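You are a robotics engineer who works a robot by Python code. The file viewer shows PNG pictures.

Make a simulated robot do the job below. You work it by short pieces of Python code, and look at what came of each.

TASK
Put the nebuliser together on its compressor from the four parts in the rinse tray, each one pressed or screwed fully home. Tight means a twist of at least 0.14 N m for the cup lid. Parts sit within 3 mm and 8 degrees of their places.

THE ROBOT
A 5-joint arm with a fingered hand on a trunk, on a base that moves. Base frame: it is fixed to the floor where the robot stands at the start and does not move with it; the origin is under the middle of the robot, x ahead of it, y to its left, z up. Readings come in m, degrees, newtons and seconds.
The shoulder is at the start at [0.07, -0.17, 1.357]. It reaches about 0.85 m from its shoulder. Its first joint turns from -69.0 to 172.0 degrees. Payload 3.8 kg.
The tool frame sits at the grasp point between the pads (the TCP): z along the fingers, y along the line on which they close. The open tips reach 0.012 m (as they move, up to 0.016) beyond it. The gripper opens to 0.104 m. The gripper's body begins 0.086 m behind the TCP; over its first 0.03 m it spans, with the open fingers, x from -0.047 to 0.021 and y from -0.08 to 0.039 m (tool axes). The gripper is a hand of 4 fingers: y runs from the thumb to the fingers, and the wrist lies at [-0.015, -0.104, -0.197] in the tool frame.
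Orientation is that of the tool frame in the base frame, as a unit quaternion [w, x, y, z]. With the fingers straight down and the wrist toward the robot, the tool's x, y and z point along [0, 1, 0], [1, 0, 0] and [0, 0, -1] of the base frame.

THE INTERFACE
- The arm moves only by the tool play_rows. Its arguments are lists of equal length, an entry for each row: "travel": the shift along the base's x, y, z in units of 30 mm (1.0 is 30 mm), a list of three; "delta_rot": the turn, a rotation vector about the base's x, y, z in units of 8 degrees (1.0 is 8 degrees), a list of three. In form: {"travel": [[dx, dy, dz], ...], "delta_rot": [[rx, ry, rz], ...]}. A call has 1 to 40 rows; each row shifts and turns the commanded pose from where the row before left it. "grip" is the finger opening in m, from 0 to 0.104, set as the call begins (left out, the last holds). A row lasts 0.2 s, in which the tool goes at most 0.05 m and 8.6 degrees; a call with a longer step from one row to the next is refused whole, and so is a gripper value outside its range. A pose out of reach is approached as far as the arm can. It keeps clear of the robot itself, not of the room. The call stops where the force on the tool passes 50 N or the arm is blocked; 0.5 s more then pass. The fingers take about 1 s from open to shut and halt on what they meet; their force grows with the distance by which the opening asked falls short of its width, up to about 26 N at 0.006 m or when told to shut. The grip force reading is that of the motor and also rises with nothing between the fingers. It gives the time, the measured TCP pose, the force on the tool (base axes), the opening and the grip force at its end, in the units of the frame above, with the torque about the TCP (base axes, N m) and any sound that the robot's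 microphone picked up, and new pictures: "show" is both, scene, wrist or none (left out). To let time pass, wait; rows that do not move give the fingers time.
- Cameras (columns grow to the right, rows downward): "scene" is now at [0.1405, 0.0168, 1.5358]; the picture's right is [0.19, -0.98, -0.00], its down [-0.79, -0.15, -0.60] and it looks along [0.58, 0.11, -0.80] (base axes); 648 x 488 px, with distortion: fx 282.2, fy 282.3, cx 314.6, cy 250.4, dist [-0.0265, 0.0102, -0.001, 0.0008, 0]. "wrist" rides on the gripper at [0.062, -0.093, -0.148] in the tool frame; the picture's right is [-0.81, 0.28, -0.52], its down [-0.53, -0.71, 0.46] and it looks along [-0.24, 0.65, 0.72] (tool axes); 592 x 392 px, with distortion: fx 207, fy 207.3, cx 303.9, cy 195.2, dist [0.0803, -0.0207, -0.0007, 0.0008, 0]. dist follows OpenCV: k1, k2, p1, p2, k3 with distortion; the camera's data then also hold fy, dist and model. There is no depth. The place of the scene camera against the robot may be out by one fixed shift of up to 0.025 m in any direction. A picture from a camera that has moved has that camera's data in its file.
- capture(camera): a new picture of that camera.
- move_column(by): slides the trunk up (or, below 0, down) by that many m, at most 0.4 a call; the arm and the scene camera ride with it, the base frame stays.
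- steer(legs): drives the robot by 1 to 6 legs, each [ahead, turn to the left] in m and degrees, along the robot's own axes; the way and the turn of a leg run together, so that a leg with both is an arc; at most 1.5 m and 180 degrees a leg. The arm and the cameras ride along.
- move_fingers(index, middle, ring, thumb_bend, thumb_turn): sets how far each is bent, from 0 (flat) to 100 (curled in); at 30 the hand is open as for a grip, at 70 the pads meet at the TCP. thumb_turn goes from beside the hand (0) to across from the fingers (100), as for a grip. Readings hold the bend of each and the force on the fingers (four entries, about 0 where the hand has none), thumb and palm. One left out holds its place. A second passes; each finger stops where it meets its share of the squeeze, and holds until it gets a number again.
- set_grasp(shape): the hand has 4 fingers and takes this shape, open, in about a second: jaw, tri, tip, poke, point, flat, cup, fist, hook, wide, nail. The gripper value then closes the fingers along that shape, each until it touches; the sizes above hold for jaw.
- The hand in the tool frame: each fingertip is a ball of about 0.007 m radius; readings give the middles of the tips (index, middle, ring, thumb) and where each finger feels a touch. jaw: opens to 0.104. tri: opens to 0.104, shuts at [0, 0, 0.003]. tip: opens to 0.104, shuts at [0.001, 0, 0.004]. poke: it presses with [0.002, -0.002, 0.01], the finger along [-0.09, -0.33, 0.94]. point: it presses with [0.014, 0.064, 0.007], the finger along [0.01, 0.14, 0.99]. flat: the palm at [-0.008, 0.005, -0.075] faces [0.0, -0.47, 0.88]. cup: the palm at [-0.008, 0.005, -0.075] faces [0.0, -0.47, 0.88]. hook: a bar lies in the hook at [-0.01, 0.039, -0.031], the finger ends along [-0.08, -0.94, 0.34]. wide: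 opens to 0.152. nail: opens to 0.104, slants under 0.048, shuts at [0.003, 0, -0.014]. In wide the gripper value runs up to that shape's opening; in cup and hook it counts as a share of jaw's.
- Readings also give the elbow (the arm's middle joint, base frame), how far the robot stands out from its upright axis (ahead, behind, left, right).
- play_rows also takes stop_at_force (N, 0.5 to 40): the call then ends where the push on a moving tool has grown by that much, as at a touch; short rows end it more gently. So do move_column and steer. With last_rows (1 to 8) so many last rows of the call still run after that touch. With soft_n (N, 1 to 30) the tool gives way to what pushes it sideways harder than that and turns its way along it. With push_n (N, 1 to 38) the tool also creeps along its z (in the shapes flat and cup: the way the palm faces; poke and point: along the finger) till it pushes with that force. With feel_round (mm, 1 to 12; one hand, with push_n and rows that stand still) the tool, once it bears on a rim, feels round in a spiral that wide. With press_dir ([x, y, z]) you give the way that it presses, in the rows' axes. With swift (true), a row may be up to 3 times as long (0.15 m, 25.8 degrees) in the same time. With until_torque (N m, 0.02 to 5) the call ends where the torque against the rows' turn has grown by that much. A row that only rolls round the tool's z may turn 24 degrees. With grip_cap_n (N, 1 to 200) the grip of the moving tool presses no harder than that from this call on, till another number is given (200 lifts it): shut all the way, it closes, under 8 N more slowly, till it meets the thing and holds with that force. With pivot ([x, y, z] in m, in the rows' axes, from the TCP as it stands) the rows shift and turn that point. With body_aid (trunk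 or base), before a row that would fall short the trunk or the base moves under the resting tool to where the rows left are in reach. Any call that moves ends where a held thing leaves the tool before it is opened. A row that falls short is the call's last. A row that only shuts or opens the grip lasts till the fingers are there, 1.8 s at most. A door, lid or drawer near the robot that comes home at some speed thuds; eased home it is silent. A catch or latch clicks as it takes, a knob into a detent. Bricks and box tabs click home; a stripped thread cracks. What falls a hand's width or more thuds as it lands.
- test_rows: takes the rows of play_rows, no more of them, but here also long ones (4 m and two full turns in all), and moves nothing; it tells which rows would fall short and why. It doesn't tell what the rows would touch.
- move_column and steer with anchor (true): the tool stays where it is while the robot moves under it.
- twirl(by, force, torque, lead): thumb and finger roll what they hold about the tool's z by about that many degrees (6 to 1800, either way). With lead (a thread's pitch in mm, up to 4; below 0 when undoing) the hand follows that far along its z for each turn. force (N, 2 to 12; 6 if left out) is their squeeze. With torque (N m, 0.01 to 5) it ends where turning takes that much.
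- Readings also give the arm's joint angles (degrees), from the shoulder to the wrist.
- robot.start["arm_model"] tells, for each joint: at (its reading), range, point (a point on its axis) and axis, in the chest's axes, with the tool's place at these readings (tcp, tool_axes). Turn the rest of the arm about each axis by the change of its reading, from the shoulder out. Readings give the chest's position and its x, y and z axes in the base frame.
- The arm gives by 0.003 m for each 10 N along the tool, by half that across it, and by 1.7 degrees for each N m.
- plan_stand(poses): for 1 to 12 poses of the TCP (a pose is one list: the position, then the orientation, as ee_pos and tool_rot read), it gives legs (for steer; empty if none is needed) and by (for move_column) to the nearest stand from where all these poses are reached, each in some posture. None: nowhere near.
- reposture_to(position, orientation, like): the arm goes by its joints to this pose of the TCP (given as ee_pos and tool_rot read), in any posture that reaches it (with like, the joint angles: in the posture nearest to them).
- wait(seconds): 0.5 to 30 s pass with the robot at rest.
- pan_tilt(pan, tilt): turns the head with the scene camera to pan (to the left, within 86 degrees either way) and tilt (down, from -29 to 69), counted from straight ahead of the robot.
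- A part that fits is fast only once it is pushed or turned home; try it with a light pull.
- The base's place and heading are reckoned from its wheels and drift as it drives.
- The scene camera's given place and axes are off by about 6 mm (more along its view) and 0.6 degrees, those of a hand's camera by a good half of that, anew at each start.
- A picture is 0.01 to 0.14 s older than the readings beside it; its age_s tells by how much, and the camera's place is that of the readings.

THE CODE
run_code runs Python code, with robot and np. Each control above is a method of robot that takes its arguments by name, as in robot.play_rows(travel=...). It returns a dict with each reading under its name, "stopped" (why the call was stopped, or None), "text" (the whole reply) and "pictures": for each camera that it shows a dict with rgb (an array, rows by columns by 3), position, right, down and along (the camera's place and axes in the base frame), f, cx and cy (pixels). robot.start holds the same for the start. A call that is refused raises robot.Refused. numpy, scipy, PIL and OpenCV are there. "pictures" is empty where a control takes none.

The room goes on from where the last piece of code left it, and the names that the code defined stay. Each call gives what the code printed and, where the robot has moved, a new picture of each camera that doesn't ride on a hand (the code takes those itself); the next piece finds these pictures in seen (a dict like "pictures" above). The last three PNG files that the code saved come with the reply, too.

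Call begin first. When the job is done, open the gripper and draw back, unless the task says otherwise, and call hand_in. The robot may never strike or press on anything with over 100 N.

Request:
begin()

```text
The code runs in /workdir/runs/start0.
time_s: 0.0
ee_pos: [0.406, -0.2644, 1.0282]
tool_rot: [0.001, 0.707, 0.707, 0.0]
wrist_force: [0.5, -0.3, 0.4]
wrist_torque: [0.01, -0.02, -0.02]
gripper_width: 0.1036
finger_force: 0.1
shape: jaw
bend: [30.0, 30.0, 30.0, 30.0, 97.0]
finger forces: [0.0, 0.0, 0.1, 0.1, 0.1, 0.1]
fingertips: [[0.0062, 0.0576, 0.0024], [-0.0109, 0.0591, 0.0041], [-0.0281, 0.0586, -0.0007], [0.0002, -0.0585, 0.0008]]
joint angles: [-52.9, 134.0, 0.0, 137.1, 0.0, -47.1, 134.0]
elbow: [0.2772, -0.4129, 1.4764]
trunk travel left (down, up): [-0.809, 0.131]
robot x, y, heading: [-0.0018, -0.0, -0.1]
stands out: [0.482, 0.272, 0.309, 0.493]
chest position: [0.0006, -0.0005, 1.3572]
chest axes: [[1.0, 0.0, 0.0], [0.0, 1.0, 0.0002], [0.0, -0.0002, 1.0]]
head pan, tilt: [10.8, 53.5]
at 0 s; pictures: scene
```

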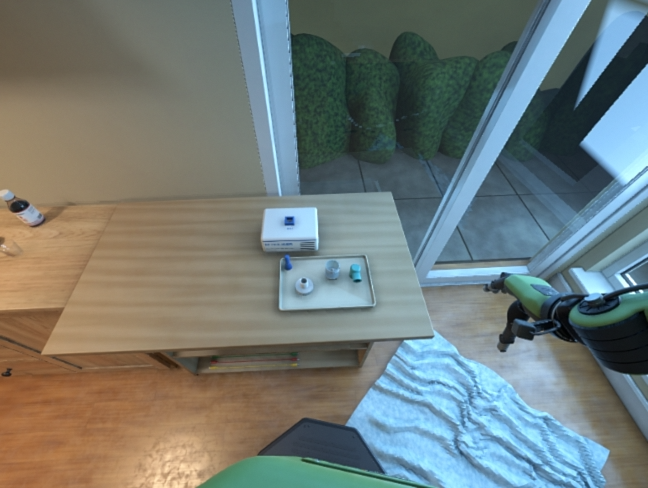

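```python
from PIL import Image
import cv2, json
print(robot.start.keys())
print(robot.start['arm_model'])
p=robot.start['pictures']['scene']
print({k:v for k,v in p.items() if k!='rgb'})
def crop(p,x0,y0,x1,y1,s,name):
    im=Image.fromarray(p['rgb'] if isinstance(p,dict) else p).crop((x0,y0,x1,y1)); im=im.resize((int((x1-x0)*s),int((y1-y0)*s)),Image.BICUBIC); im.save(name)
crop(p,240,190,400,320,7,'a.png')
r=robot.capture(camera='wrist')
print(r.keys())
Image.fromarray(r['pictures']['wrist']['rgb']).save('w.png')
```

```text
dict_keys(['stopped', 'text', 'time_s', 'ee_pos', 'tool_rot', 'wrist_force', 'wrist_torque', 'gripper_width', 'finger_force', 'shape', 'bend', 'finger forces', 'fingertips', 'joint angles', 'elbow', 'trunk travel left (down, up)', 'robot x, y, heading', 'stands out', 'chest position', 'chest axes', 'head pan, tilt', 'pictures', 'arm_model'])
{'at': [-52.93, 133.96, 0.0, 137.11, 0.0, -47.07, 133.96], 'range': [[-66.0, 170.0], [-23.0, 147.0], [0.0, 0.0], [2.0, 144.0], [0.0, 0.0], [-115.0, 115.0], [-172.0, 172.0]], 'point': [[0.0699, -0.1001, 0.0001], [0.0699, -0.1693, 0.0001], [0.1264, -0.2426, 0.0427], [0.2759, -0.4136, 0.1186], [0.3005, -0.3803, 0.0326], [0.3014, -0.2787, -0.1312], [0.3345, -0.2787, -0.1751]], 'axis': [[0.0, -1.0, 0.0002], [-0.6028, 0.0002, 0.7979], [0.0, 0.0, 0.0], [0.5743, 0.6943, 0.4337], [0.0, 0.0, 0.0], [0.5743, 0.6943, 0.4337], [0.6024, 0.0004, -0.7982]], 'slides': [False, False, False, False, False, False, False], 'tcp': [0.406, -0.2637, -0.3283], 'tool_axes': [[-0.0003, 1.0, 0.0002], [1.0, 0.0003, 0.0007], [0.0007, 0.0002, -1.0]]}
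{'position': array([0.1405, 0.0168, 1.5358]), 'right': array([ 1.868e-01, -9.824e-01, -2.000e-04]), 'down': array([-0.7895, -0.15  , -0.5952]), 'along': array([ 0.5847,  0.1113, -0.8036]), 'f': 282.2, 'cx': 314.6, 'cy': 250.4, 'fy': 282.3, 'dist': array([-0.0265,  0.0102, -0.001 ,  0.0008,  0.    ]), 'model': 'radial', 'age_s': 0.035}
dict_keys(['stopped', 'text', 'taken', 'pictures'])
at 0 s; pictures: a.png, w.png
```

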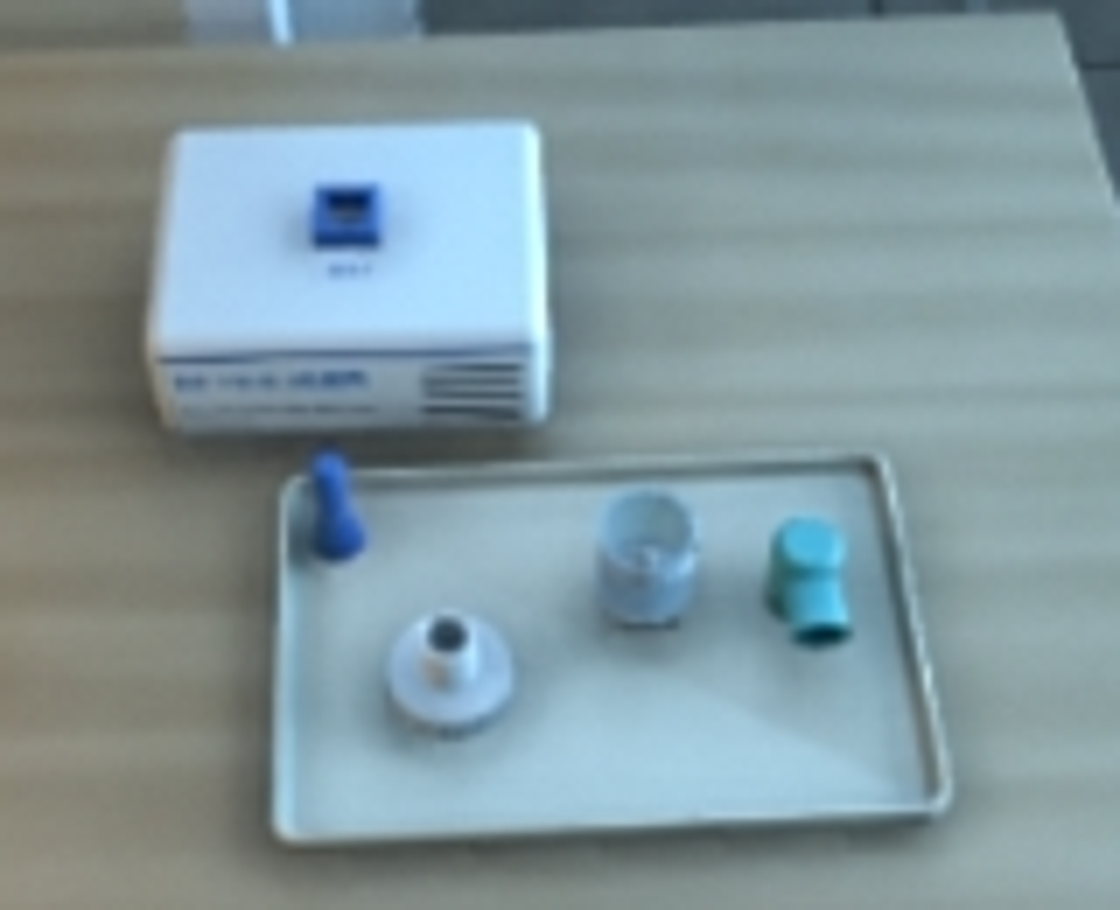

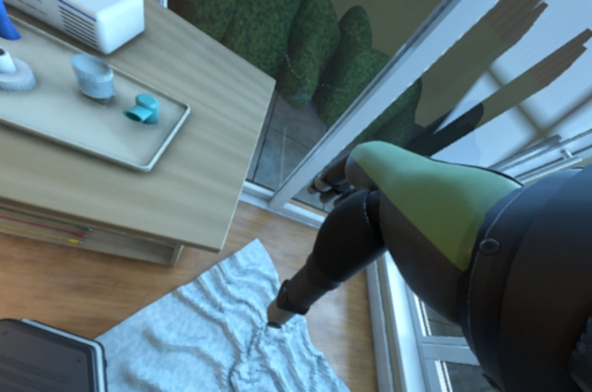

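```python
from scipy.spatial.transform import Rotation as Rot
def Kof(p): return np.array([[p['f'],0,p['cx']],[0,p['fy'],p['cy']],[0,0,1]])
def Rof(p):
    R=np.array([p['right'],p['down'],p['along']]).T
    u,s,vt=np.linalg.svd(R); return u@vt
def ray(p,u,v):
    q=cv2.undistortPointsIter(np.array([[[u,v]]],float),Kof(p),np.array(p['dist']),None,None,(3,100,1e-9))[0,0]
    d=Rof(p)@np.array([q[0],q[1],1]); return np.array(p['position']),d/np.linalg.norm(d)
def onz(p,u,v,z):
    o,d=ray(p,u,v); return o+d*(z-o[2])/d[2]
def proj(p,X):
    X=np.atleast_2d(X).astype(float); Xc=(X-np.array(p['position']))@Rof(p)
    return cv2.projectPoints(Xc,np.zeros(3),np.zeros(3),Kof(p),np.array(p['dist']))[0][:,0]
def tri(obs):
    A=np.zeros((3,3));b=np.zeros(3)
    for p,u,v in obs:
        o,d=ray(p,u,v); M=np.eye(3)-np.outer(d,d); A+=M;b+=M@o
    X=np.linalg.solve(A,b)
    return X,[np.round(proj(p,X)[0]-[u,v],1) for p,u,v in obs]
np.set_printoptions(precision=4,suppress=True)
s0=p; w0=r['pictures']['wrist']
print({k:v for k,v in w0.items() if k!='rgb'})
print(tri([(s0,433,337),(w0,221,250)]))
print(tri([(s0,391.5,192),(w0,276,80)]))
print(tri([(s0,374.5,306),(w0,147,171)]))
print(tri([(s0,355.3,267.5),(w0,147,100)]))
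crop(w0,0,0,296,196,4,'a.png')
```

```text
{'position': array([ 0.3141, -0.2017,  1.1752]), 'right': array([ 0.275 , -0.8107,  0.5167]), 'down': array([-0.7117, -0.533 , -0.4576]), 'along': array([ 0.6464, -0.2419, -0.7237]), 'f': 207.0, 'cx': 303.9, 'cy': 195.2, 'fy': 207.3, 'dist': array([ 0.0803, -0.0207, -0.0007,  0.0008,  0.    ]), 'model': 'radial', 'age_s': 0.028}
(array([ 0.4191, -0.2186,  0.8725]), [array([0.3, 1.3]), array([ 0.7, -2.2])])
(array([ 0.9592, -0.1075,  0.8306]), [array([-1.8,  1.6]), array([ 2.6, -0.8])])
(array([ 0.4789, -0.0765,  0.8581]), [array([-0.3,  2.2]), array([ 2.7, -3.2])])
(array([ 0.57  , -0.0122,  0.8835]), [array([-0.9,  2.5]), array([ 3.8, -3. ])])
at 0 s; pictures: a.png
```

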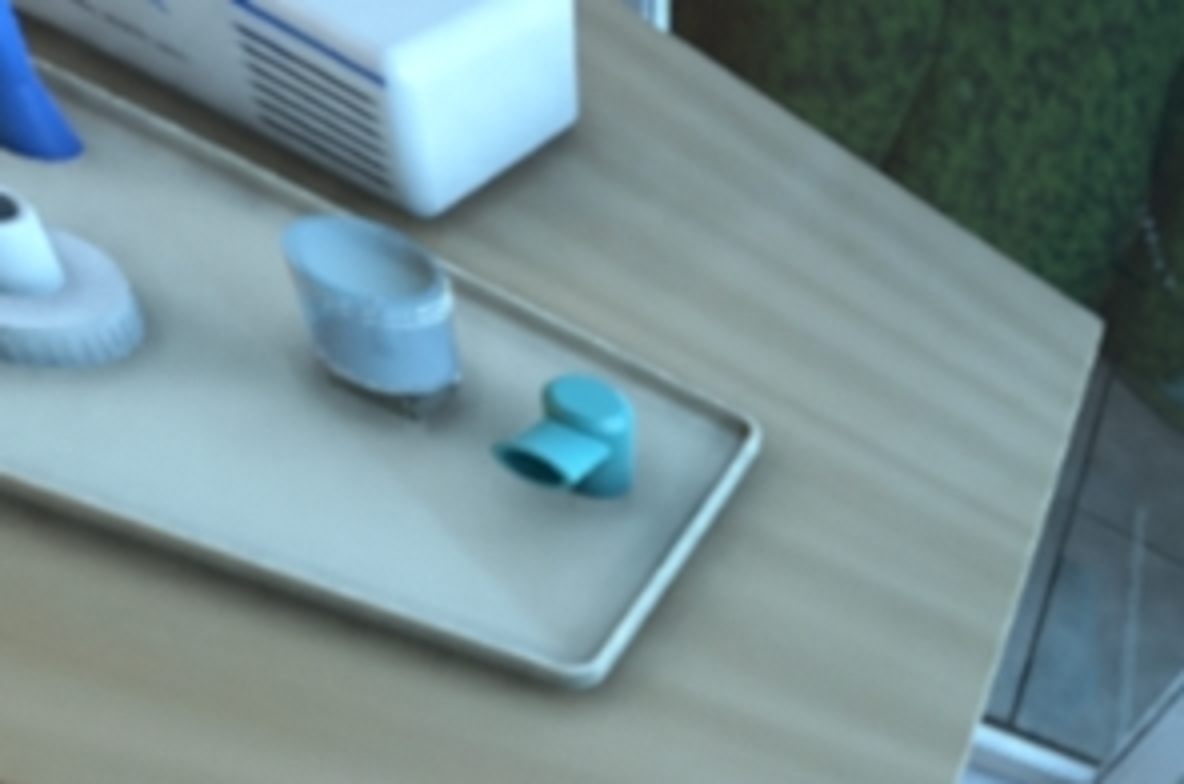

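```python
for n,(u,v),z in [('tbl fl',(41,354),.85),('tbl fr',(433,337),.85),('tbl br',(391.5,192),.85),('socket',(289.5,219.5),.93),('baffle',(288.3,267),.855),('lid',(304.5,287),.86),('cup',(332.5,276),.86),('mouth',(355,275),.855),('comp fl',(262.5,240),.92),('comp fr',(318,239),.92)]:
    print(n,onz(s0,u,v,z))
print(robot.test_rows(travel=[[0,1,0]]*12,delta_rot=[[0,0,0]]*12)['text'])
print(robot.test_rows(travel=[[1,0,0]]*8,delta_rot=[[0,0,0]]*8)['text'])
print(robot.test_rows(travel=[[0,0,-1]]*8,delta_rot=[[0,0,0]]*8)['text'])
print(robot.test_rows(travel=[[0,0,0]]*12,delta_rot=[[0,0,1]]*12)['text'])
print(robot.test_rows(travel=[[0,0,0]]*12,delta_rot=[[0,0,-1]]*12)['text'])
```

```text
tbl fl [0.2097 0.7028 0.85  ]
tbl fr [ 0.4318 -0.226   0.85  ]
tbl br [ 0.9462 -0.11    0.85  ]
socket [0.6775 0.1933 0.93  ]
baffle [0.5633 0.1744 0.855 ]
lid [0.5054 0.1143 0.86  ]
cup [0.5541 0.0447 0.86  ]
mouth [ 0.5723 -0.017   0.855 ]
comp fl [0.5969 0.2519 0.92  ]
comp fr [0.6293 0.1002 0.92  ]
would fall short: row 1, 2, 3, 4, 5, 6, 7, 8, 9, 10, 11, 12 (row 1: the arm can't take that pose from this posture; short by 0.021 m and 0.0 degrees; no clear posture reaches the last pose from here; with body_aid the robot looks for a place from which the rows are in reach)
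fingertips at the last pose, as now bent (base frame): [[0.464, 0.102, 1.026], [0.465, 0.085, 1.025], [0.465, 0.068, 1.028], [0.347, 0.096, 1.026]]
would fall short: row 3, 4, 5, 6, 7, 8 (row 3: joint 2 at its end (1 is at the shoulder); short by 0.031 m and 1.0 degrees; no clear posture reaches the last pose from here; it does with the tool turned by [-11.0, 11.0, 0.0] degrees about the base axes; with body_aid the robot looks for a place from which the rows are in reach)
fingertips at the last pose, as now bent (base frame): [[0.704, -0.258, 1.026], [0.705, -0.275, 1.025], [0.705, -0.292, 1.028], [0.587, -0.264, 1.026]]
would fall short: row 1, 2, 3, 4, 5, 6, 7, 8 (row 1: the arm can't take that pose from this posture; short by 0.028 m and 0.0 degrees; no clear posture reaches the last pose from here; it does with the tool turned by [0.0, -30.0, 0.0] degrees about the base axes; with body_aid the robot looks for a place from which the rows are in reach)
fingertips at the last pose, as now bent (base frame): [[0.464, -0.258, 0.786], [0.465, -0.275, 0.785], [0.465, -0.292, 0.788], [0.347, -0.264, 0.786]]
would fall short: row 1, 8, 9, 10, 11, 12 (row 1: the arm can't take that pose from this posture; short by 0.002 m and 4.0 degrees; no clear posture reaches the last pose from here; it does with the tool turned by [-9.0, -12.0, 0.0] degrees about the base axes; with body_aid the robot looks for a place from which the rows are in reach)
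fingertips at the last pose, as now bent (base frame): [[0.394, -0.207, 1.026], [0.411, -0.204, 1.025], [0.428, -0.202, 1.028], [0.412, -0.323, 1.026]]
would fall short: row 1, 2, 3, 4, 5, 6, 7, 8, 9, 10, 11, 12 (row 1: the arm can't take that pose from this posture; short by 0.001 m and 6.0 degrees; no clear posture reaches the last pose from here; with body_aid the robot looks for a place from which the rows are in reach)
fingertips at the last pose, as now bent (base frame): [[0.406, -0.322, 1.026], [0.389, -0.321, 1.025], [0.372, -0.32, 1.028], [0.412, -0.205, 1.026]]
at 0 s; pictures: scene
```

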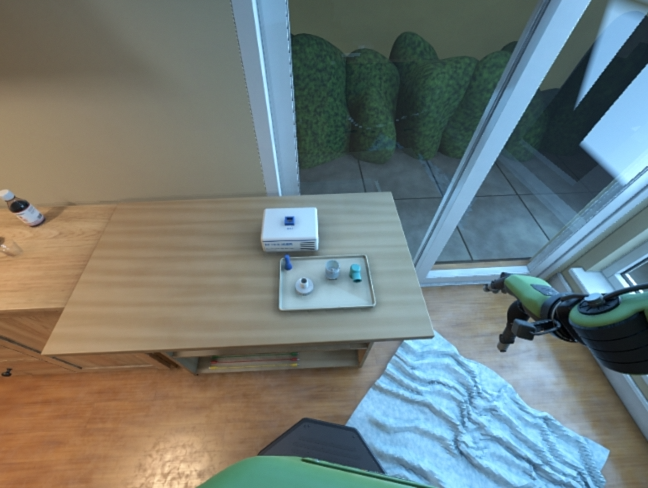

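```python
from scipy.optimize import least_squares
AM=robot.start['arm_model']; AT=np.array(AM['at']); PT=np.array(AM['point']); AX=np.array(AM['axis']); RG=np.array(AM['range'])
J=[0,1,3,5,6]
T0p=np.array(AM['tcp']); T0R=np.array(AM['tool_axes']).T
u_,_,vt_=np.linalg.svd(T0R); T0R=u_@vt_
def fk(q5,full=False):
    R=np.eye(3);t=np.zeros(3);pts=[];axs=[]
    for qi,j in zip(q5,J):
        a=AX[j]/np.linalg.norm(AX[j])
        pts.append(R@PT[j]+t);axs.append(R@a)
        Ri=Rot.from_rotvec(a*np.radians(qi-AT[j])).as_matrix()
        t=t+R@(PT[j]-Ri@PT[j]);R=R@Ri
    if full: return R@T0p+t,R@T0R,np.array(pts),np.array(axs)
    return R@T0p+t,R@T0R
RD=np.array([[0,1,0],[1,0,0],[0,0,-1.]]).T
def Rz(d): return Rot.from_euler('z',d,degrees=True).as_matrix()
def yawof(R): return np.degrees(np.arctan2(R[1,1],R[0,1]))
LO=RG[J,0];HI=RG[J,1]
def ik_down(pc,q0,zdir=np.array([0,0,-1.])):
    def f(q):
        p,R=fk(q); return np.r_[(p-pc)*10,R[:,2]-zdir]
    s=least_squares(f,np.clip(q0,LO+1e-3,HI-1e-3),bounds=(LO,HI),x_scale=30)
    return s.x,np.linalg.norm(s.fun)
def wrench(q):
    p,R,pts,axs=fk(q,True)
    Jm=np.array([np.r_[np.cross(a,p-o),a] for o,a in zip(pts,axs)])
    w=np.linalg.svd(Jm)[2][-1]; return w/np.linalg.norm(w[:3])
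print(fk([0,0,90,0,0],True))
rng=np.random.default_rng(0)
for pc in [(0.5,-0.154,-0.47),(0.55,-0.154,-0.47),(0.55,-0.1,-0.47),(0.55,0,-0.47),(0.55,-0.25,-0.47),(0.55,-0.154,-0.37),(0.55,-0.05,-0.37),(0.45,-0.154,-0.55)]:
    sols=[]
    for i in range(15):
        q,e=ik_down(np.array(pc),rng.uniform(LO,HI))
        if e<1e-4 and not any(np.abs(q-s).max()<1 for s in sols): sols.append(q)
    print(pc)
    for q in sols: print('   ',q.round(1),'yaw',round(yawof(fk(q)[1]),1),wrench(q).round(3))
```

```text
(array([ 0.6034, -0.1545, -0.4043]), array([[ 0.0002,  0.6018,  0.7987],
       [ 1.    ,  0.0001, -0.0002],
       [-0.0002,  0.7987, -0.6018]]), array([[ 0.0699, -0.1001,  0.0001],
       [ 0.0699, -0.1693,  0.0001],
       [ 0.0996, -0.1695, -0.3394],
       [ 0.3831, -0.1695, -0.3691],
       [ 0.4381, -0.1694, -0.3691]]), array([[ 0.    , -1.    ,  0.0002],
       [-1.    ,  0.    , -0.    ],
       [-0.    , -1.    ,  0.0003],
       [-0.    , -1.    ,  0.0003],
       [ 1.    , -0.0001,  0.0001]]))
(0.5, -0.154, -0.47)
    [  3.1  -0.1 105.9 -72.   -0.1] yaw 0.1 [ 0.    -1.    -0.001  0.476 -0.     0.315]
(0.55, -0.154, -0.47)
    [ 11.3  -0.1  95.6 -69.9  -0.1] yaw 0.1 [ 0.001 -1.    -0.001  0.5   -0.     0.332]
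(0.55, -0.1, -0.47)
    [ 12.   -6.2  94.3 -69.8 -10.1] yaw 9.4 [ 0.072 -0.993 -0.097  0.506 -0.013  0.328]
(0.55, 0, -0.47)
    [ 14.6 -16.7  87.9 -69.4 -27.4] yaw 26.8 [ 0.234 -0.938 -0.254  0.532 -0.012  0.306]
(0.55, -0.25, -0.47)
    [ 11.4  10.8  94.3 -70.2  17.8] yaw -16.5 [-0.125 -0.978  0.168  0.505  0.022  0.321]
(0.55, -0.154, -0.37)
    [ 17.2  -0.1 108.8 -89.   -0.1] yaw 0.1 [ 0.001 -1.    -0.     0.432  0.     0.281]
(0.55, -0.05, -0.37)
    [ 18.8 -13.1 104.6 -88.8 -20.9] yaw 21.3 [ 0.21  -0.967 -0.142  0.449  0.009  0.271]
(0.45, -0.154, -0.55)
    [ -6.5  -0.1 100.  -56.5  -0.1] yaw 0.0 [-0.    -1.    -0.001  0.549 -0.     0.37 ]
at 0 s; pictures: none, as the robot has not moved
```

```python
def quat(R): 
    x,y,z,w=Rot.from_matrix(R).as_quat(); return [w,x,y,z]
def Rq(q): return Rot.from_quat([q[1],q[2],q[3],q[0]]).as_matrix()
def q7(q): return [q[0],q[1],0,q[2],0,q[3],q[4]]
qg,e=ik_down(np.array([0.48,-0.154,-0.36]),np.array([0,0,110,-80,0.]));print(qg,e)
for a in np.linspace(0,1,11):
    pp,R,pts,axs=fk(AT[J]*(1-a)+qg*a,True);print(pp,R[:,2],pts[2],pts[3])
r=robot.move_column(by=0.1);print(r['text'])
r=robot.reposture_to(position=[0.48,-0.154,r['chest position'][2]-0.36],orientation=quat(RD),like=q7(qg));print(r['text'])
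w=robot.capture(camera='wrist')['pictures']['wrist'];crop(w,0,0,592,392,2,'w.png')
```

```text
[  7.9339  -0.0796 124.4554 -95.3927  -0.1002] 6.630769567970134e-13
[ 0.406  -0.2637 -0.3283] [ 0.0007  0.0002 -1.    ] [ 0.2759 -0.4136  0.1186] [ 0.3014 -0.2787 -0.1312]
[ 0.4331 -0.3096 -0.3047] [ 0.1582 -0.0743 -0.9846] [ 0.2162 -0.4616  0.0967] [ 0.298  -0.3043 -0.1265]
[ 0.4454 -0.3537 -0.2887] [ 0.26   -0.1647 -0.9515] [ 0.1578 -0.4937  0.0567] [ 0.2923 -0.3238 -0.1285]
[ 0.446  -0.3904 -0.2839] [ 0.301  -0.2518 -0.9198] [ 0.107  -0.5081  0.0016] [ 0.2869 -0.3356 -0.1366]
[ 0.4398 -0.414  -0.2917] [ 0.2887 -0.3161 -0.9037] [ 0.0688 -0.5041 -0.0639] [ 0.2845 -0.3386 -0.1495]
[ 0.4323 -0.4199 -0.3103] [ 0.2397 -0.3428 -0.9083] [ 0.0465 -0.4818 -0.134 ] [ 0.2871 -0.332  -0.1647]
[ 0.4287 -0.405  -0.3352] [ 0.1731 -0.3263 -0.9293] [ 0.0414 -0.4425 -0.2017] [ 0.2957 -0.3158 -0.1791]
[ 0.4323 -0.3685 -0.3596] [ 0.106  -0.2707 -0.9568] [ 0.0526 -0.3883 -0.2605] [ 0.3105 -0.2901 -0.1892]
[ 0.4438 -0.3119 -0.3762] [ 0.0502 -0.1882 -0.9809] [ 0.0771 -0.3222 -0.3044] [ 0.3304 -0.2561 -0.1917]
[ 0.4611 -0.2387 -0.378 ] [ 0.0133 -0.0937 -0.9955] [ 0.1102 -0.2477 -0.3291] [ 0.3531 -0.2151 -0.1836]
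[ 0.48  -0.154 -0.36 ] [-0. -0. -1.] [ 0.1462 -0.169  -0.3321] [ 0.3755 -0.1691 -0.1628]
time_s: 1.7
ee_pos: [0.4056, -0.2643, 1.1272]
tool_rot: [0.001, 0.707, 0.707, 0.001]
wrist_force: [1.0, 0.9, 1.0]
wrist_torque: [0.01, 0.03, 0.0]
gripper_width: 0.1036
finger_force: 0.1
shape: jaw
bend: [30.0, 30.0, 30.0, 30.0, 97.0]
finger forces: [0.0, 0.0, 0.0, 0.1, 0.0, 0.0]
fingertips: [[0.0062, 0.0576, 0.0024], [-0.0109, 0.0591, 0.0041], [-0.0281, 0.0586, -0.0007], [0.0002, -0.0585, 0.0008]]
joint angles: [-52.9, 133.8, 0.0, 137.1, 0.0, -47.0, 133.9]
elbow: [0.2741, -0.4168, 1.5746]
trunk travel left (down, up): [-0.909, 0.031]
robot x, y, heading: [-0.0018, -0.0, -0.1]
stands out: [0.482, 0.272, 0.309, 0.494]
chest position: [0.0001, -0.0008, 1.4579]
chest axes: [[1.0, 0.0, -0.0002], [0.0, 1.0, 0.0005], [0.0002, -0.0005, 1.0]]
head pan, tilt: [10.8, 53.5]
time_s: 7.3
ee_pos: [0.4805, -0.1533, 1.0977]
tool_rot: [-0.002, 0.707, 0.708, 0.0]
wrist_force: [-0.9, 0.0, 0.1]
wrist_torque: [-0.01, -0.03, -0.02]
gripper_width: 0.1036
finger_force: 0.0
shape: jaw
bend: [30.0, 30.0, 30.0, 30.0, 97.0]
finger forces: [0.1, 0.0, 0.0, 0.0, 0.1, 0.0]
fingertips: [[0.0062, 0.0576, 0.0024], [-0.0109, 0.0591, 0.0041], [-0.0281, 0.0586, -0.0007], [0.0002, -0.0585, 0.0008]]
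joint angles: [8.3, -0.1, 0.0, 124.5, 0.0, -95.9, -0.1]
elbow: [0.1487, -0.1689, 1.1256]
trunk travel left (down, up): [-0.909, 0.031]
robot x, y, heading: [-0.0018, -0.0, -0.1]
stands out: [0.556, 0.272, 0.309, 0.309]
chest position: [-0.0001, -0.0005, 1.458]
chest axes: [[1.0, 0.0, -0.0001], [0.0, 1.0, 0.0002], [0.0001, -0.0002, 1.0]]
head pan, tilt: [10.8, 53.5]
at 7 s; pictures: scene, w.png
```

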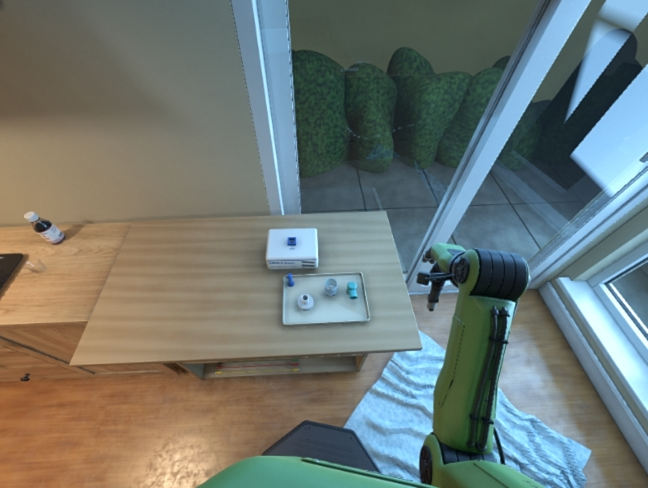

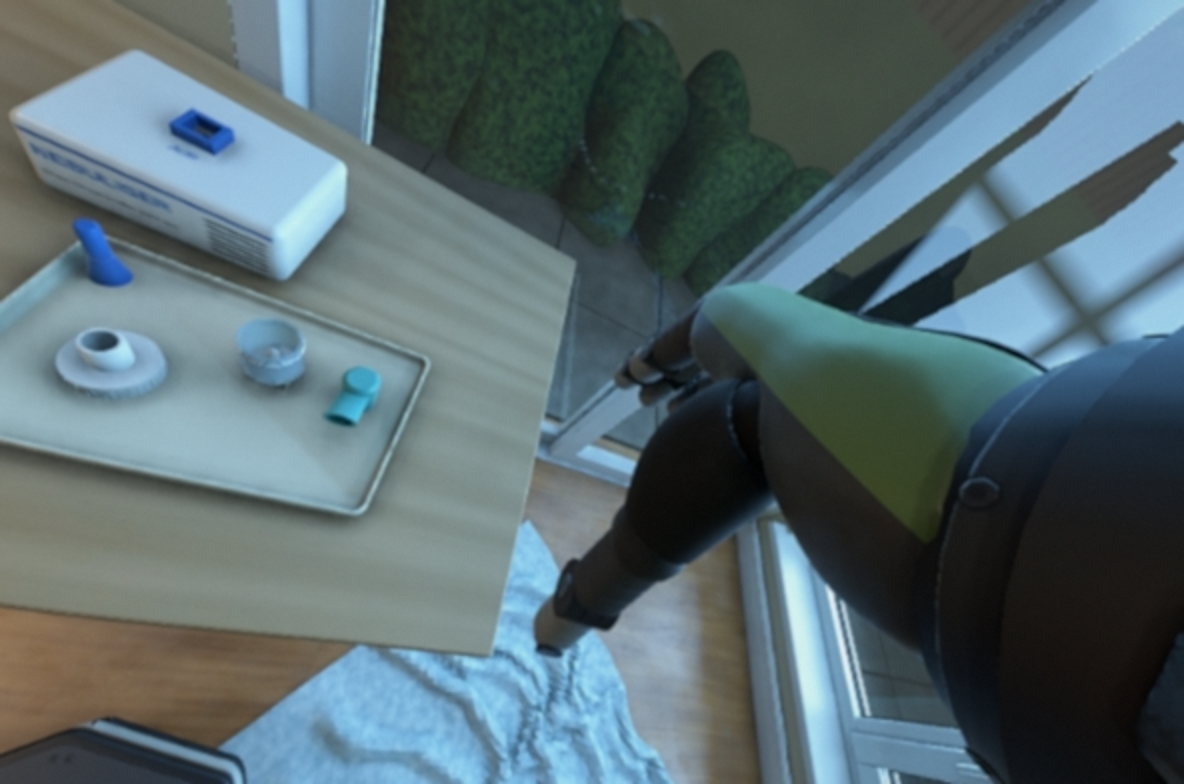

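```python
S={'r':r}
def upd(r): S['r']=r; return r
def curq(): return np.array(S['r']['joint angles'])[J]
def chest():
    r=S['r']; h=r['robot x, y, heading'][2]
    C=np.array(r['chest axes']).T; u,_,vt=np.linalg.svd(C)
    return np.array(r['chest position']),u@vt
def pos(): return np.array(S['r']['ee_pos'])
def rot(): return Rq(S['r']['tool_rot'])
def brief(r=None):
    r=r or S['r']; R=Rq(r['tool_rot'])
    print('t',r['time_s'],'pos',np.array(r['ee_pos']),'z',R[:,2].round(3),'yaw %.1f'%yawof(R),'F',r['wrist_force'],'T',r['wrist_torque'],'w',r['gripper_width'],'ff',r['finger forces'],'q',np.array(r['joint angles'])[J],'chz',r['chest position'][2],'stop',r['stopped'])
    for l in r['text'].split('\n'):
        if l.split(':')[0] not in ('time_s','ee_pos','tool_rot','wrist_force','wrist_torque','gripper_width','finger_force','shape','bend','finger forces','fingertips','joint angles','elbow','trunk travel left (down, up)','robot x, y, heading','stands out','chest position','chest axes','head pan, tilt'): print('   >>',l)
DOWN=np.array([0,0,-1.])
def plan(target,zdir=DOWN,step=0.02,nmin=1):
    c,C=chest(); p0=pos(); R0=rot(); target=np.array(target,float); zdir=np.array(zdir,float)/np.linalg.norm(zdir)
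    n=max(nmin,int(np.ceil(np.linalg.norm(target-p0)/step)))
    while True:
        q=curq(); tr=[];dr=[];pp=p0;Rp=R0
        for i in range(1,n+1):
            a=i/n; pi=p0+(target-p0)*a; zi=R0[:,2]*(1-a)+zdir*a; zi/=np.linalg.norm(zi)
            q,e=ik_down(C.T@(pi-c),q,C.T@zi)
            if e>1e-3: raise Exception('IK fail %s %s %s'%(pi,q,e))
            Ri=C@fk(q)[1]
            tr.append(((pi-pp)/0.03).tolist()); dr.append((np.degrees(Rot.from_matrix(Ri@Rp.T).as_rotvec())/8).tolist()); pp=pi;Rp=Ri
        m=np.linalg.norm(dr,axis=1).max()
        if m<0.8: return tr,dr,q
        n=int(np.ceil(n*m/0.75))
def go(target,zdir=DOWN,step=0.02,nmin=1,quiet=False,**kw):
    tr,dr,q=plan(target,zdir,step,nmin)
    assert len(tr)<=40
    r=upd(robot.play_rows(travel=tr,delta_rot=dr,**kw))
    if not quiet: brief(r)
    return r
PICS={}
def wcap(name):
    p=robot.capture(camera='wrist')['pictures']['wrist']; p['state']=S['r']; PICS[name]=p; return p
def scap(name):
    p=robot.capture(camera='scene')['pictures']['scene']; p['state']=S['r']; PICS[name]=p; return p
tr,dr,q=plan([0.56,-0.03,1.06]);print(q);print(robot.test_rows(travel=tr,delta_rot=dr)['text'])
go([0.56,-0.03,1.06])
w=wcap('w1');crop(w,0,0,592,392,2,'w.png')
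```

```text
[ 18.8212 -14.6919  97.8394 -82.5993 -23.4974]
would fall short: row 5, 6, 7, 8 (row 5: the arm would meet the robot's body; short by 0.008 m and 1.0 degrees; no clear posture reaches the last pose from here; with body_aid the robot looks for a place from which the rows are in reach)
fingertips at the last pose, as now bent (base frame): [[0.61, -0.002, 1.057], [0.618, -0.017, 1.056], [0.624, -0.033, 1.061], [0.505, -0.055, 1.058]]
t 8.7 pos [ 0.5254 -0.0846  1.0758] z [ 0.003 -0.002 -1.   ] yaw 15.1 F [0.0, -0.4, 0.2] T [-0.06, -0.03, 0.01] w 0.1036 ff [0.0, 0.0, 0.0, 0.0, 0.0, 0.0] q [ 13.4  -9.6 110.9 -88.5 -16. ] chz 1.458 stop None
   >> out of reach, approached as far as the arm can: row 5 (row 5: the arm would meet the robot's body; short by 0.007 m and 1.0 degrees)
   >> joints allow a turn about the tool's z of: [0.0, 0.0]
at 9 s; pictures: scene, w.png
```

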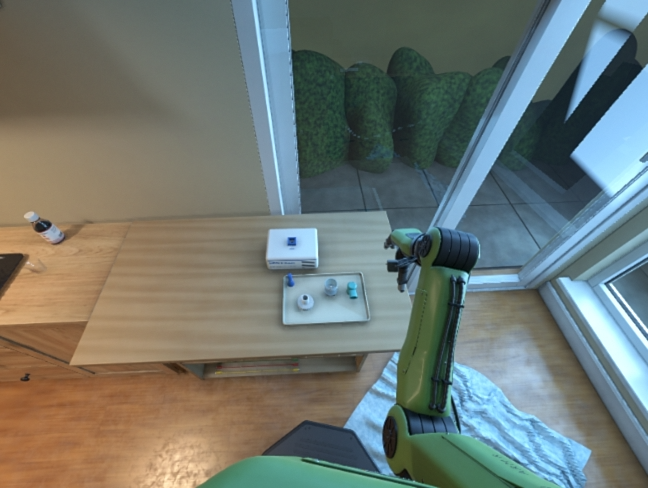

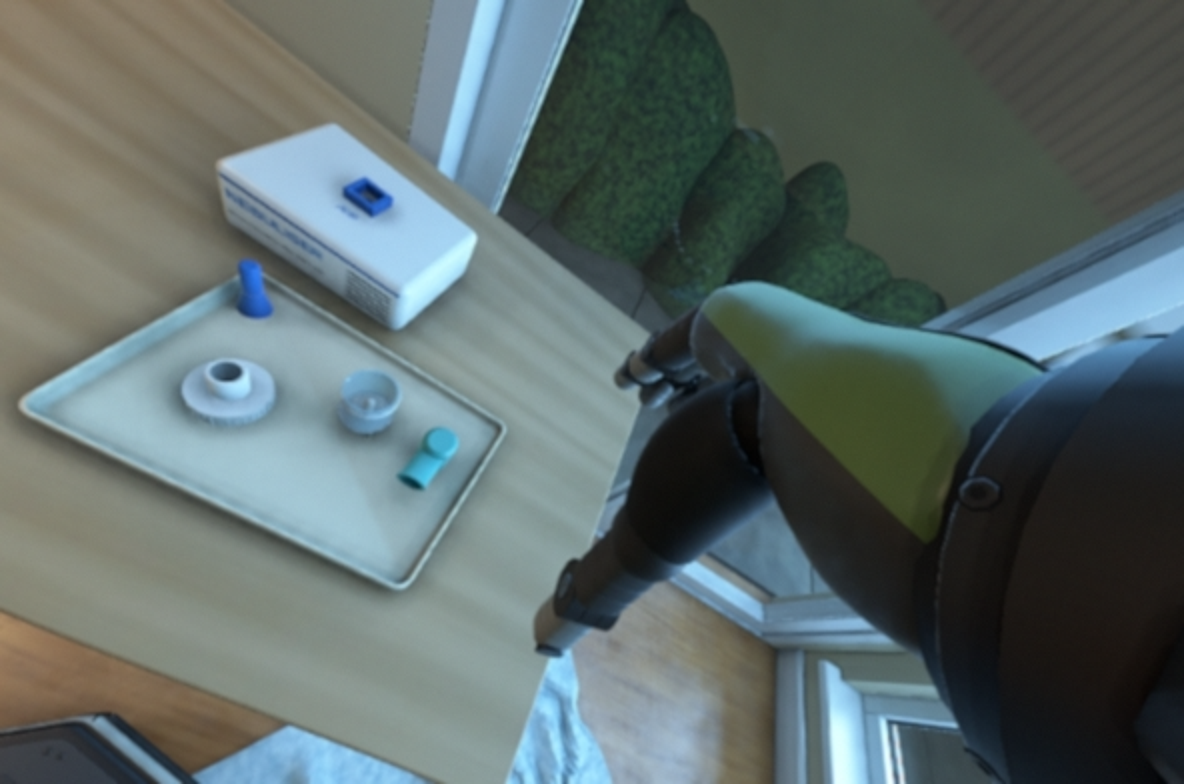

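```python
s1=scap('s1'); w1=PICS['w1']
crop(w1,100,50,260,260,5,'a.png'); crop(s1,255,220,385,330,8,'b.png')
```

```text
at 9 s; pictures: a.png, b.png
```

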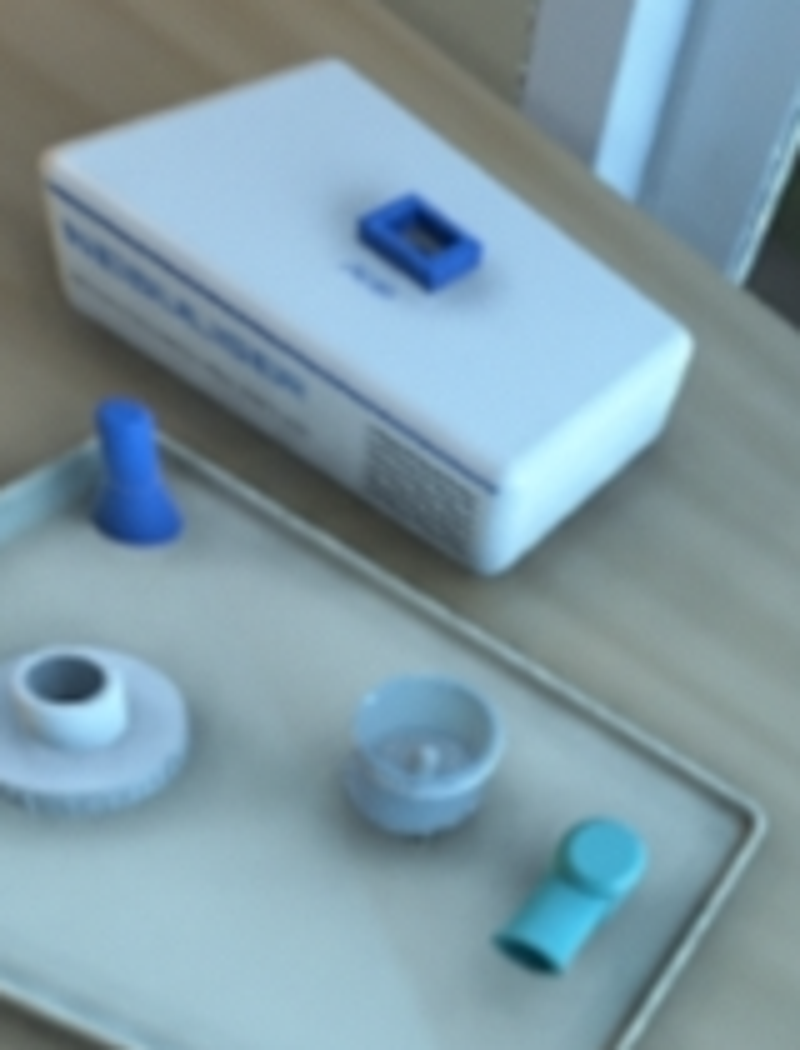

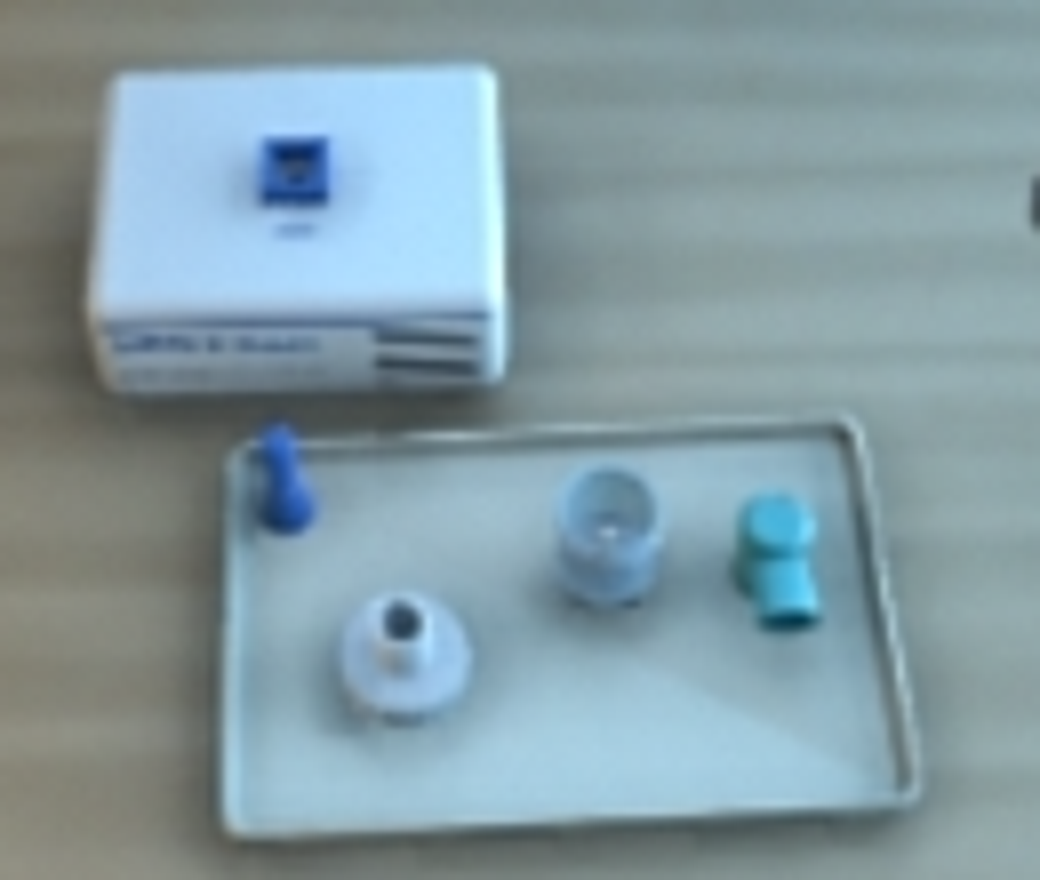

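```python
def cp(x0,y0,s,X,Y): return (x0+X/s-0.5,y0+Y/s-0.5)
A=lambda X,Y:(w1,)+cp(100,50,5,X,Y); B=lambda X,Y:(s1,)+cp(255,220,8,X,Y); C0=lambda X,Y:(s0,)+cp(240,190,7,X,Y); W0=lambda X,Y:(w0,)+cp(0,0,4,X,Y)
for n,o in [('sock',[A(420,230),B(295,165),C0(347,208)]),('lidtop',[A(65,679),B(402,620),C0(448,634)]),('cuprim',[A(427,729),B(609,511),C0(649,526),W0(366,262)]),('mouthtop',[A(606,855),B(777,517),C0(810,543),W0(585,399)]),('baffletop',[A(123,410),B(279,433),C0(328,462)]),('trayBR',[A(761,818),B(851,418),C0(883,457),W0(757,428)]),('stripeL',[A(50,184),B(103,327),C0(160,359)]),('stripeR',[A(498,492),B(488,315),C0(530,350),W0(385,85)])]:
    print(n,tri(o))
print(tri([(w0,)+cp(0,0,4,366,262),A(427,729)]),tri([W0(585,399),A(606,855)]),tri([W0(757,428),A(761,818)]))
for P,Q,z in [(A(50,184),A(498,492),.905),(B(103,327),B(488,315),.905),(B(230,835),B(915,802),.86),((s1,69,363.5),(s1,421,349),.85)]:
    d=onz(*P,z)-onz(*Q,z); print(np.degrees(np.arctan2(d[1],d[0]))-90,np.linalg.norm(d))
```

```text
sock (array([0.6749, 0.1947, 0.929 ]), [array([ 3.6, -2.9]), array([-0.2,  1.5]), array([-0.2,  1.1])])
lidtop (array([0.5   , 0.1138, 0.9063]), [array([ 0.7, -1.6]), array([0.1, 0.8]), array([ 0.2, -0.1])])
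cuprim (array([0.5561, 0.0509, 0.9011]), [array([5.7, 0.8]), array([-1.1,  2. ]), array([-1.1,  2.4]), array([ 2.4, -6.8])])
mouthtop (array([ 0.5701, -0.0103,  0.8882]), [array([4.9, 0.7]), array([-1.5,  2.7]), array([-1.3,  1.8]), array([ 3.7, -5.7])])
baffletop (array([0.5606, 0.1737, 0.9147]), [array([ 2.3, -3.1]), array([-0.1,  1.5]), array([0.3, 0.3])])
trayBR (array([ 0.6398, -0.0355,  0.8555]), [array([5.1, 0.5]), array([-1.6,  2.7]), array([-2. ,  1.9]), array([ 3.3, -4.2])])
stripeL (array([0.602 , 0.2557, 0.9055]), [array([ 2.4, -2.7]), array([-0.1,  1. ]), array([0.2, 0.8])])
stripeR (array([0.6377, 0.1123, 0.8956]), [array([4.2, 0. ]), array([-1.2,  2.1]), array([-0.9,  2. ]), array([ 3.1, -4.7])])
(array([0.5607, 0.0627, 0.8802]), [array([-0.9, -0. ]), array([ 0.7, -0. ])]) (array([ 0.5742, -0.0015,  0.8678]), [array([ 0.2, -0. ]), array([-0.2,  0. ])]) (array([ 0.6458, -0.027 ,  0.8345]), [array([-0.4,  0.1]), array([ 0.3, -0.1])])
11.827611685073379 0.14446786099065878
12.951610367599386 0.15143347334665977
13.645201014105155 0.24784198591904424
13.290136393884993 0.9610436045071993
at 9 s; pictures: none, as the robot has not moved
```

```python
r=upd(robot.pan_tilt(pan=0,tilt=69)); sa=r['pictures']['scene']; crop(sa,0,0,648,488,1.5,'a.png')
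r=upd(robot.pan_tilt(pan=80,tilt=65)); sb=r['pictures']['scene']; crop(sb,0,0,648,488,1.5,'b.png')
```

```text
at 12 s; pictures: scene, a.png, b.png
```

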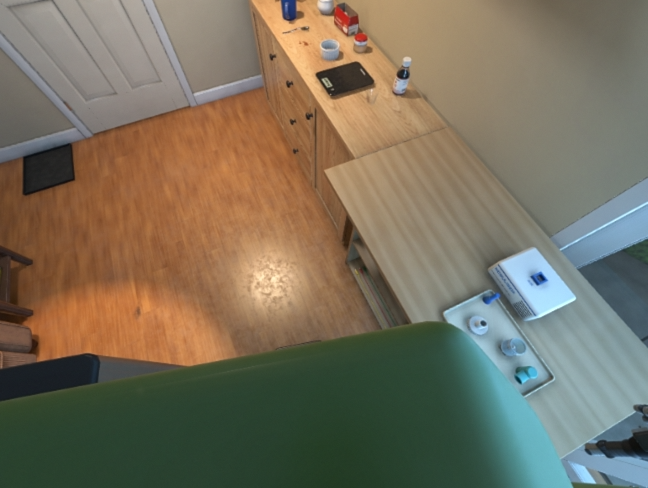

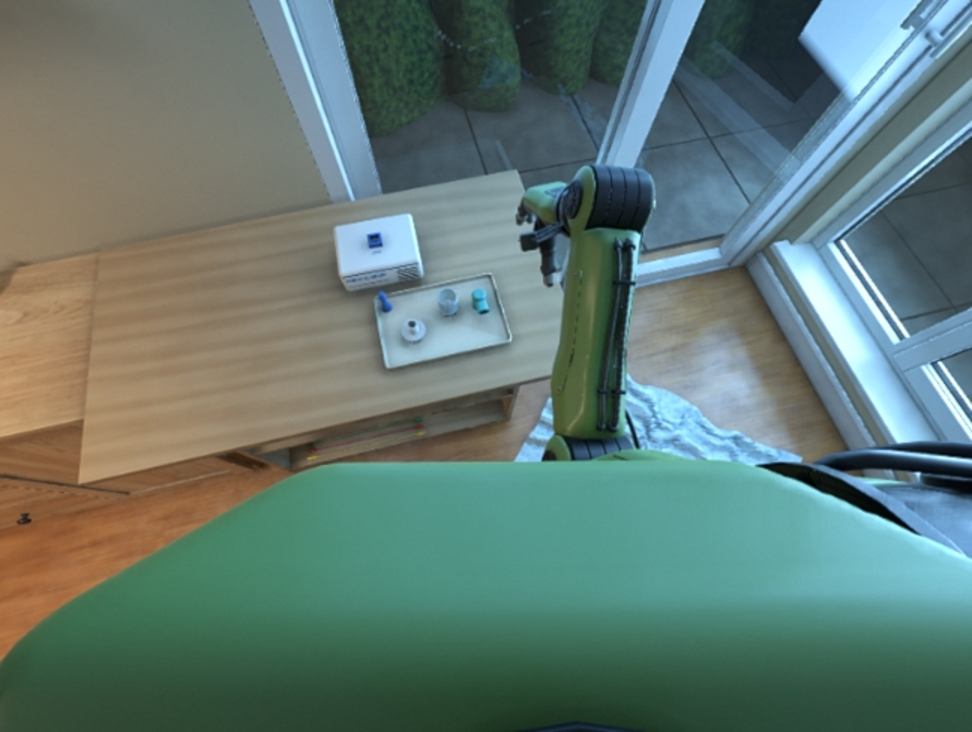

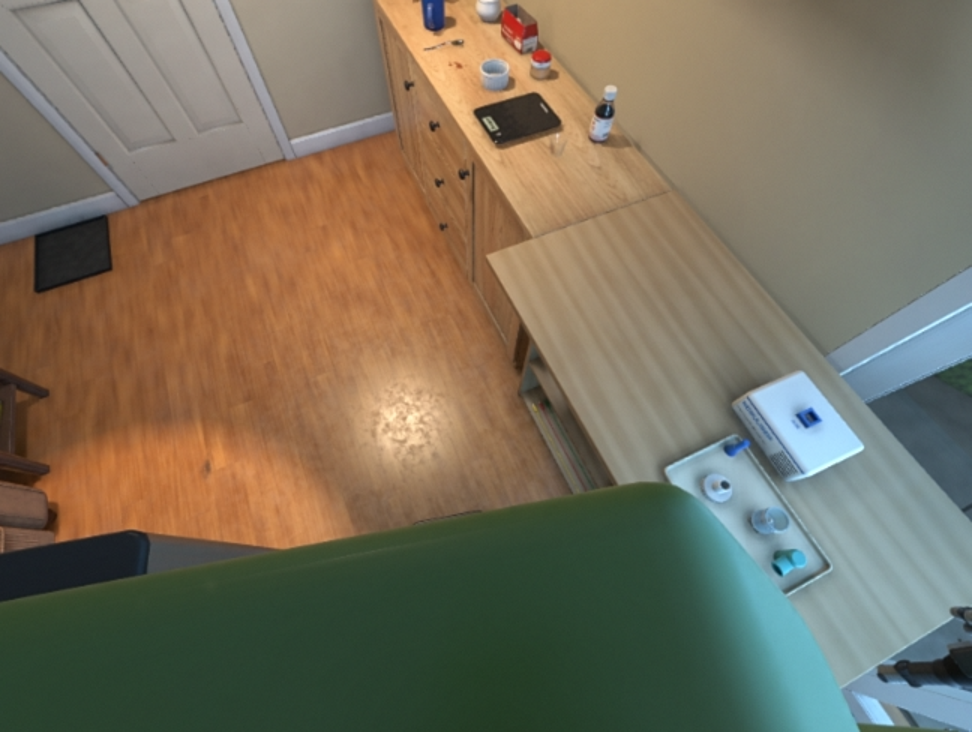

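```python
def uv(P,h=13.3): return (Rz(-h)@P).round(3)
for n,(u,v),z in [('shelf L',(196,376),0),('shelf R',(365,368),0),('base a',(303,418),.2),('base b',(355,428),.2),('base c',(258,453),.2),('base d',(385,472),.2)]:
    print(n,onz(s0,u,v,z),uv(onz(s0,u,v,z)))
print(tri([(s0,303,418),(s1,305,420.5)]), tri([(s0,355,428),(w0,103,343)]))
```

```text
shelf L [0.3557 0.6781 0.    ] [0.502 0.578 0.   ]
shelf R [ 0.5595 -0.1696  0.    ] [ 0.505 -0.294  0.   ]
base a [0.2595 0.0886 0.2   ] [0.273 0.027 0.2  ]
base b [ 0.2641 -0.1254  0.2   ] [ 0.228 -0.183  0.2  ]
base c [0.11   0.2353 0.2   ] [0.161 0.204 0.2  ]
base d [ 0.1429 -0.2512  0.2   ] [ 0.081 -0.277  0.2  ]
(array([0.2252, 0.0658, 0.6032]), [array([ 0.5, -0.5]), array([-0.5,  0.5])]) (array([ 0.2619, -0.1178,  0.2535]), [array([-0.4, -0.9]), array([-0.2,  1.4])])
at 12 s; pictures: none, as the robot has not moved
```

```python
go([0.48,-0.154,1.10])
r=upd(robot.pan_tilt(pan=-10,tilt=55))
r=upd(robot.steer(legs=[[0,103.3],[0.195,0],[0,-90],[0.04,0]])); print(r['text'])
w=wcap('w2');crop(w,0,0,592,392,2,'w.png')
```

```text
t 13.3 pos [ 0.4836 -0.1539  1.1019] z [ 0.001  0.001 -1.   ] yaw -0.0 F [-0.7, 0.4, 0.5] T [0.02, 0.01, 0.05] w 0.1036 ff [0.0, 0.0, 0.0, 0.1, 0.1, 0.0] q [  8.8  -0.1 124.6 -96.2   0.1] chz 1.4571 stop None
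   >> joints allow a turn about the tool's z of: [0.0, 0.0]
time_s: 26.2
ee_pos: [0.493, 0.1237, 1.1016]
tool_rot: [0.0, 0.646, 0.763, 0.001]
wrist_force: [0.1, 0.0, 0.7]
wrist_torque: [-0.02, -0.02, 0.01]
gripper_width: 0.1036
finger_force: 0.1
shape: jaw
bend: [30.0, 30.0, 30.0, 30.0, 97.0]
finger forces: [0.1, 0.0, 0.0, 0.0, 0.1, 0.1]
fingertips: [[0.0062, 0.0576, 0.0024], [-0.0109, 0.0591, 0.0041], [-0.0281, 0.0586, -0.0007], [0.0002, -0.0585, 0.0008]]
joint angles: [9.0, -0.1, 0.0, 124.5, 0.0, -96.5, 0.0]
elbow: [0.1703, 0.0544, 1.1258]
trunk travel left (down, up): [-0.909, 0.031]
robot x, y, heading: [-0.0071, 0.1958, 9.4]
stands out: [0.557, 0.272, 0.309, 0.309]
chest position: [-0.0099, 0.1943, 1.4571]
chest axes: [[0.9862, 0.1657, 0.0015], [-0.1657, 0.9862, 0.0001], [-0.0014, -0.0004, 1.0]]
head pan, tilt: [-9.9, 55.0]
at 26 s; pictures: scene, w.png
```

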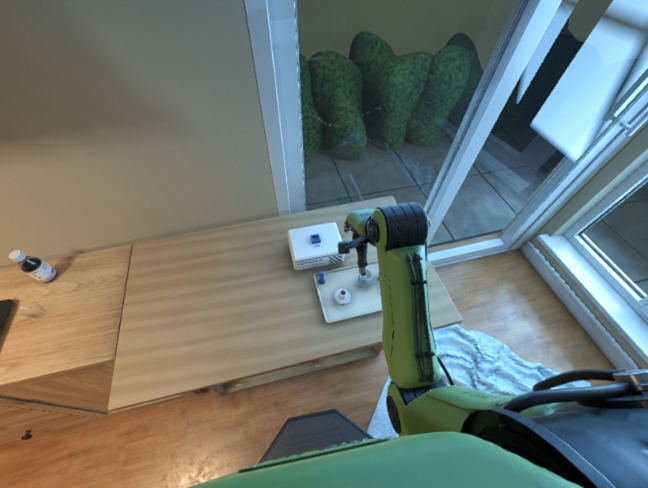

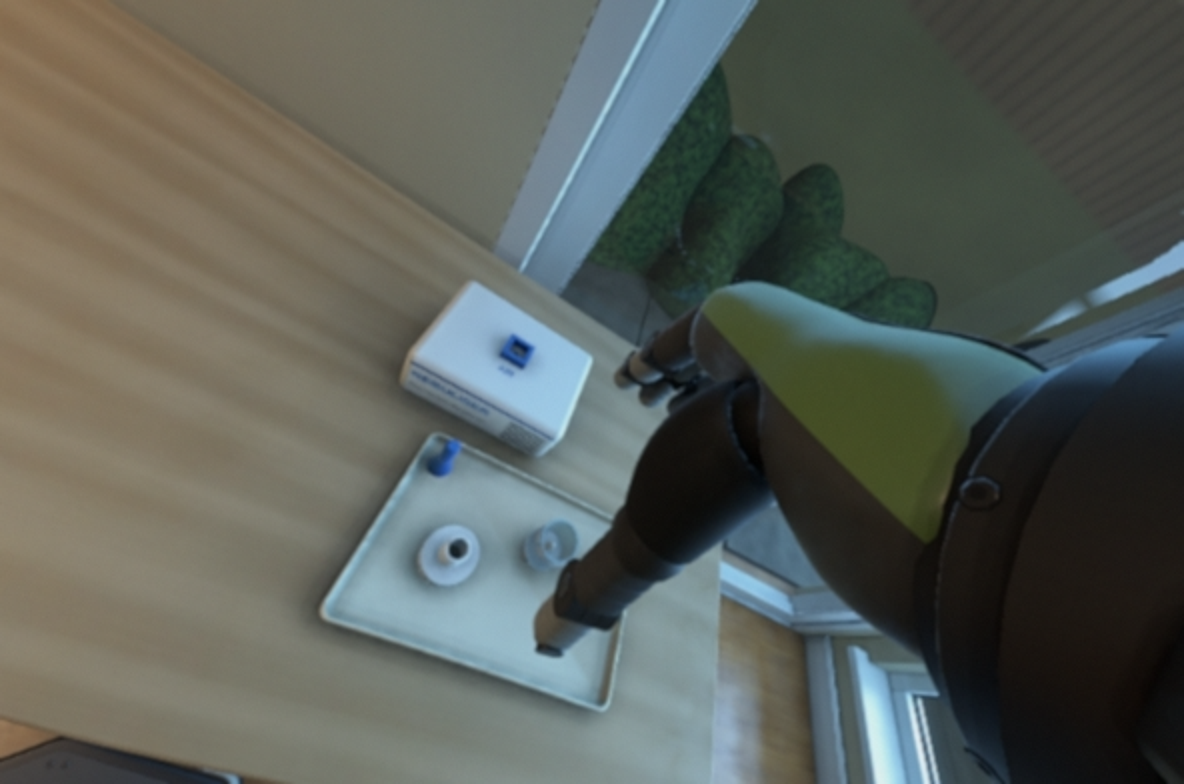

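```python
s2=seen['scene']; w2=PICS['w2']
def rob(P):
    c,C=chest(); h=S['r']['robot x, y, heading'][2]; X=Rz(-h)@(np.array(P)-np.array([c[0],c[1],0])); return X
d=onz(s2,107,413,.83)-onz(s2,463,321,.83);print(np.degrees(np.arctan2(d[1],d[0]))-90,np.linalg.norm(d))
d=onz(w2,0,359,.83)-onz(w2,148,391,.83);print(np.degrees(np.arctan2(d[1],d[0]))-90,np.linalg.norm(d))
print(rob(onz(w2,258.5,174.5,.905)),rob(onz(s2,315.5,238,.905)))
r=upd(robot.steer(legs=[[0,3.7]]));print(r['robot x, y, heading'],r['chest position'],r['chest axes'])
```

```text
13.708614282107973 0.9926183453861711
13.61068694906588 0.15328643450875842
[ 0.6761 -0.0942  0.905 ] [ 0.6899 -0.1124  0.905 ]
[-0.0057, 0.1953, 13.4] [-0.0078, 0.1962, 1.4573] [[0.9732, 0.2299, -0.0002], [-0.2299, 0.9732, -0.0004], [0.0001, 0.0004, 1.0]]
at 28 s; pictures: scene
```

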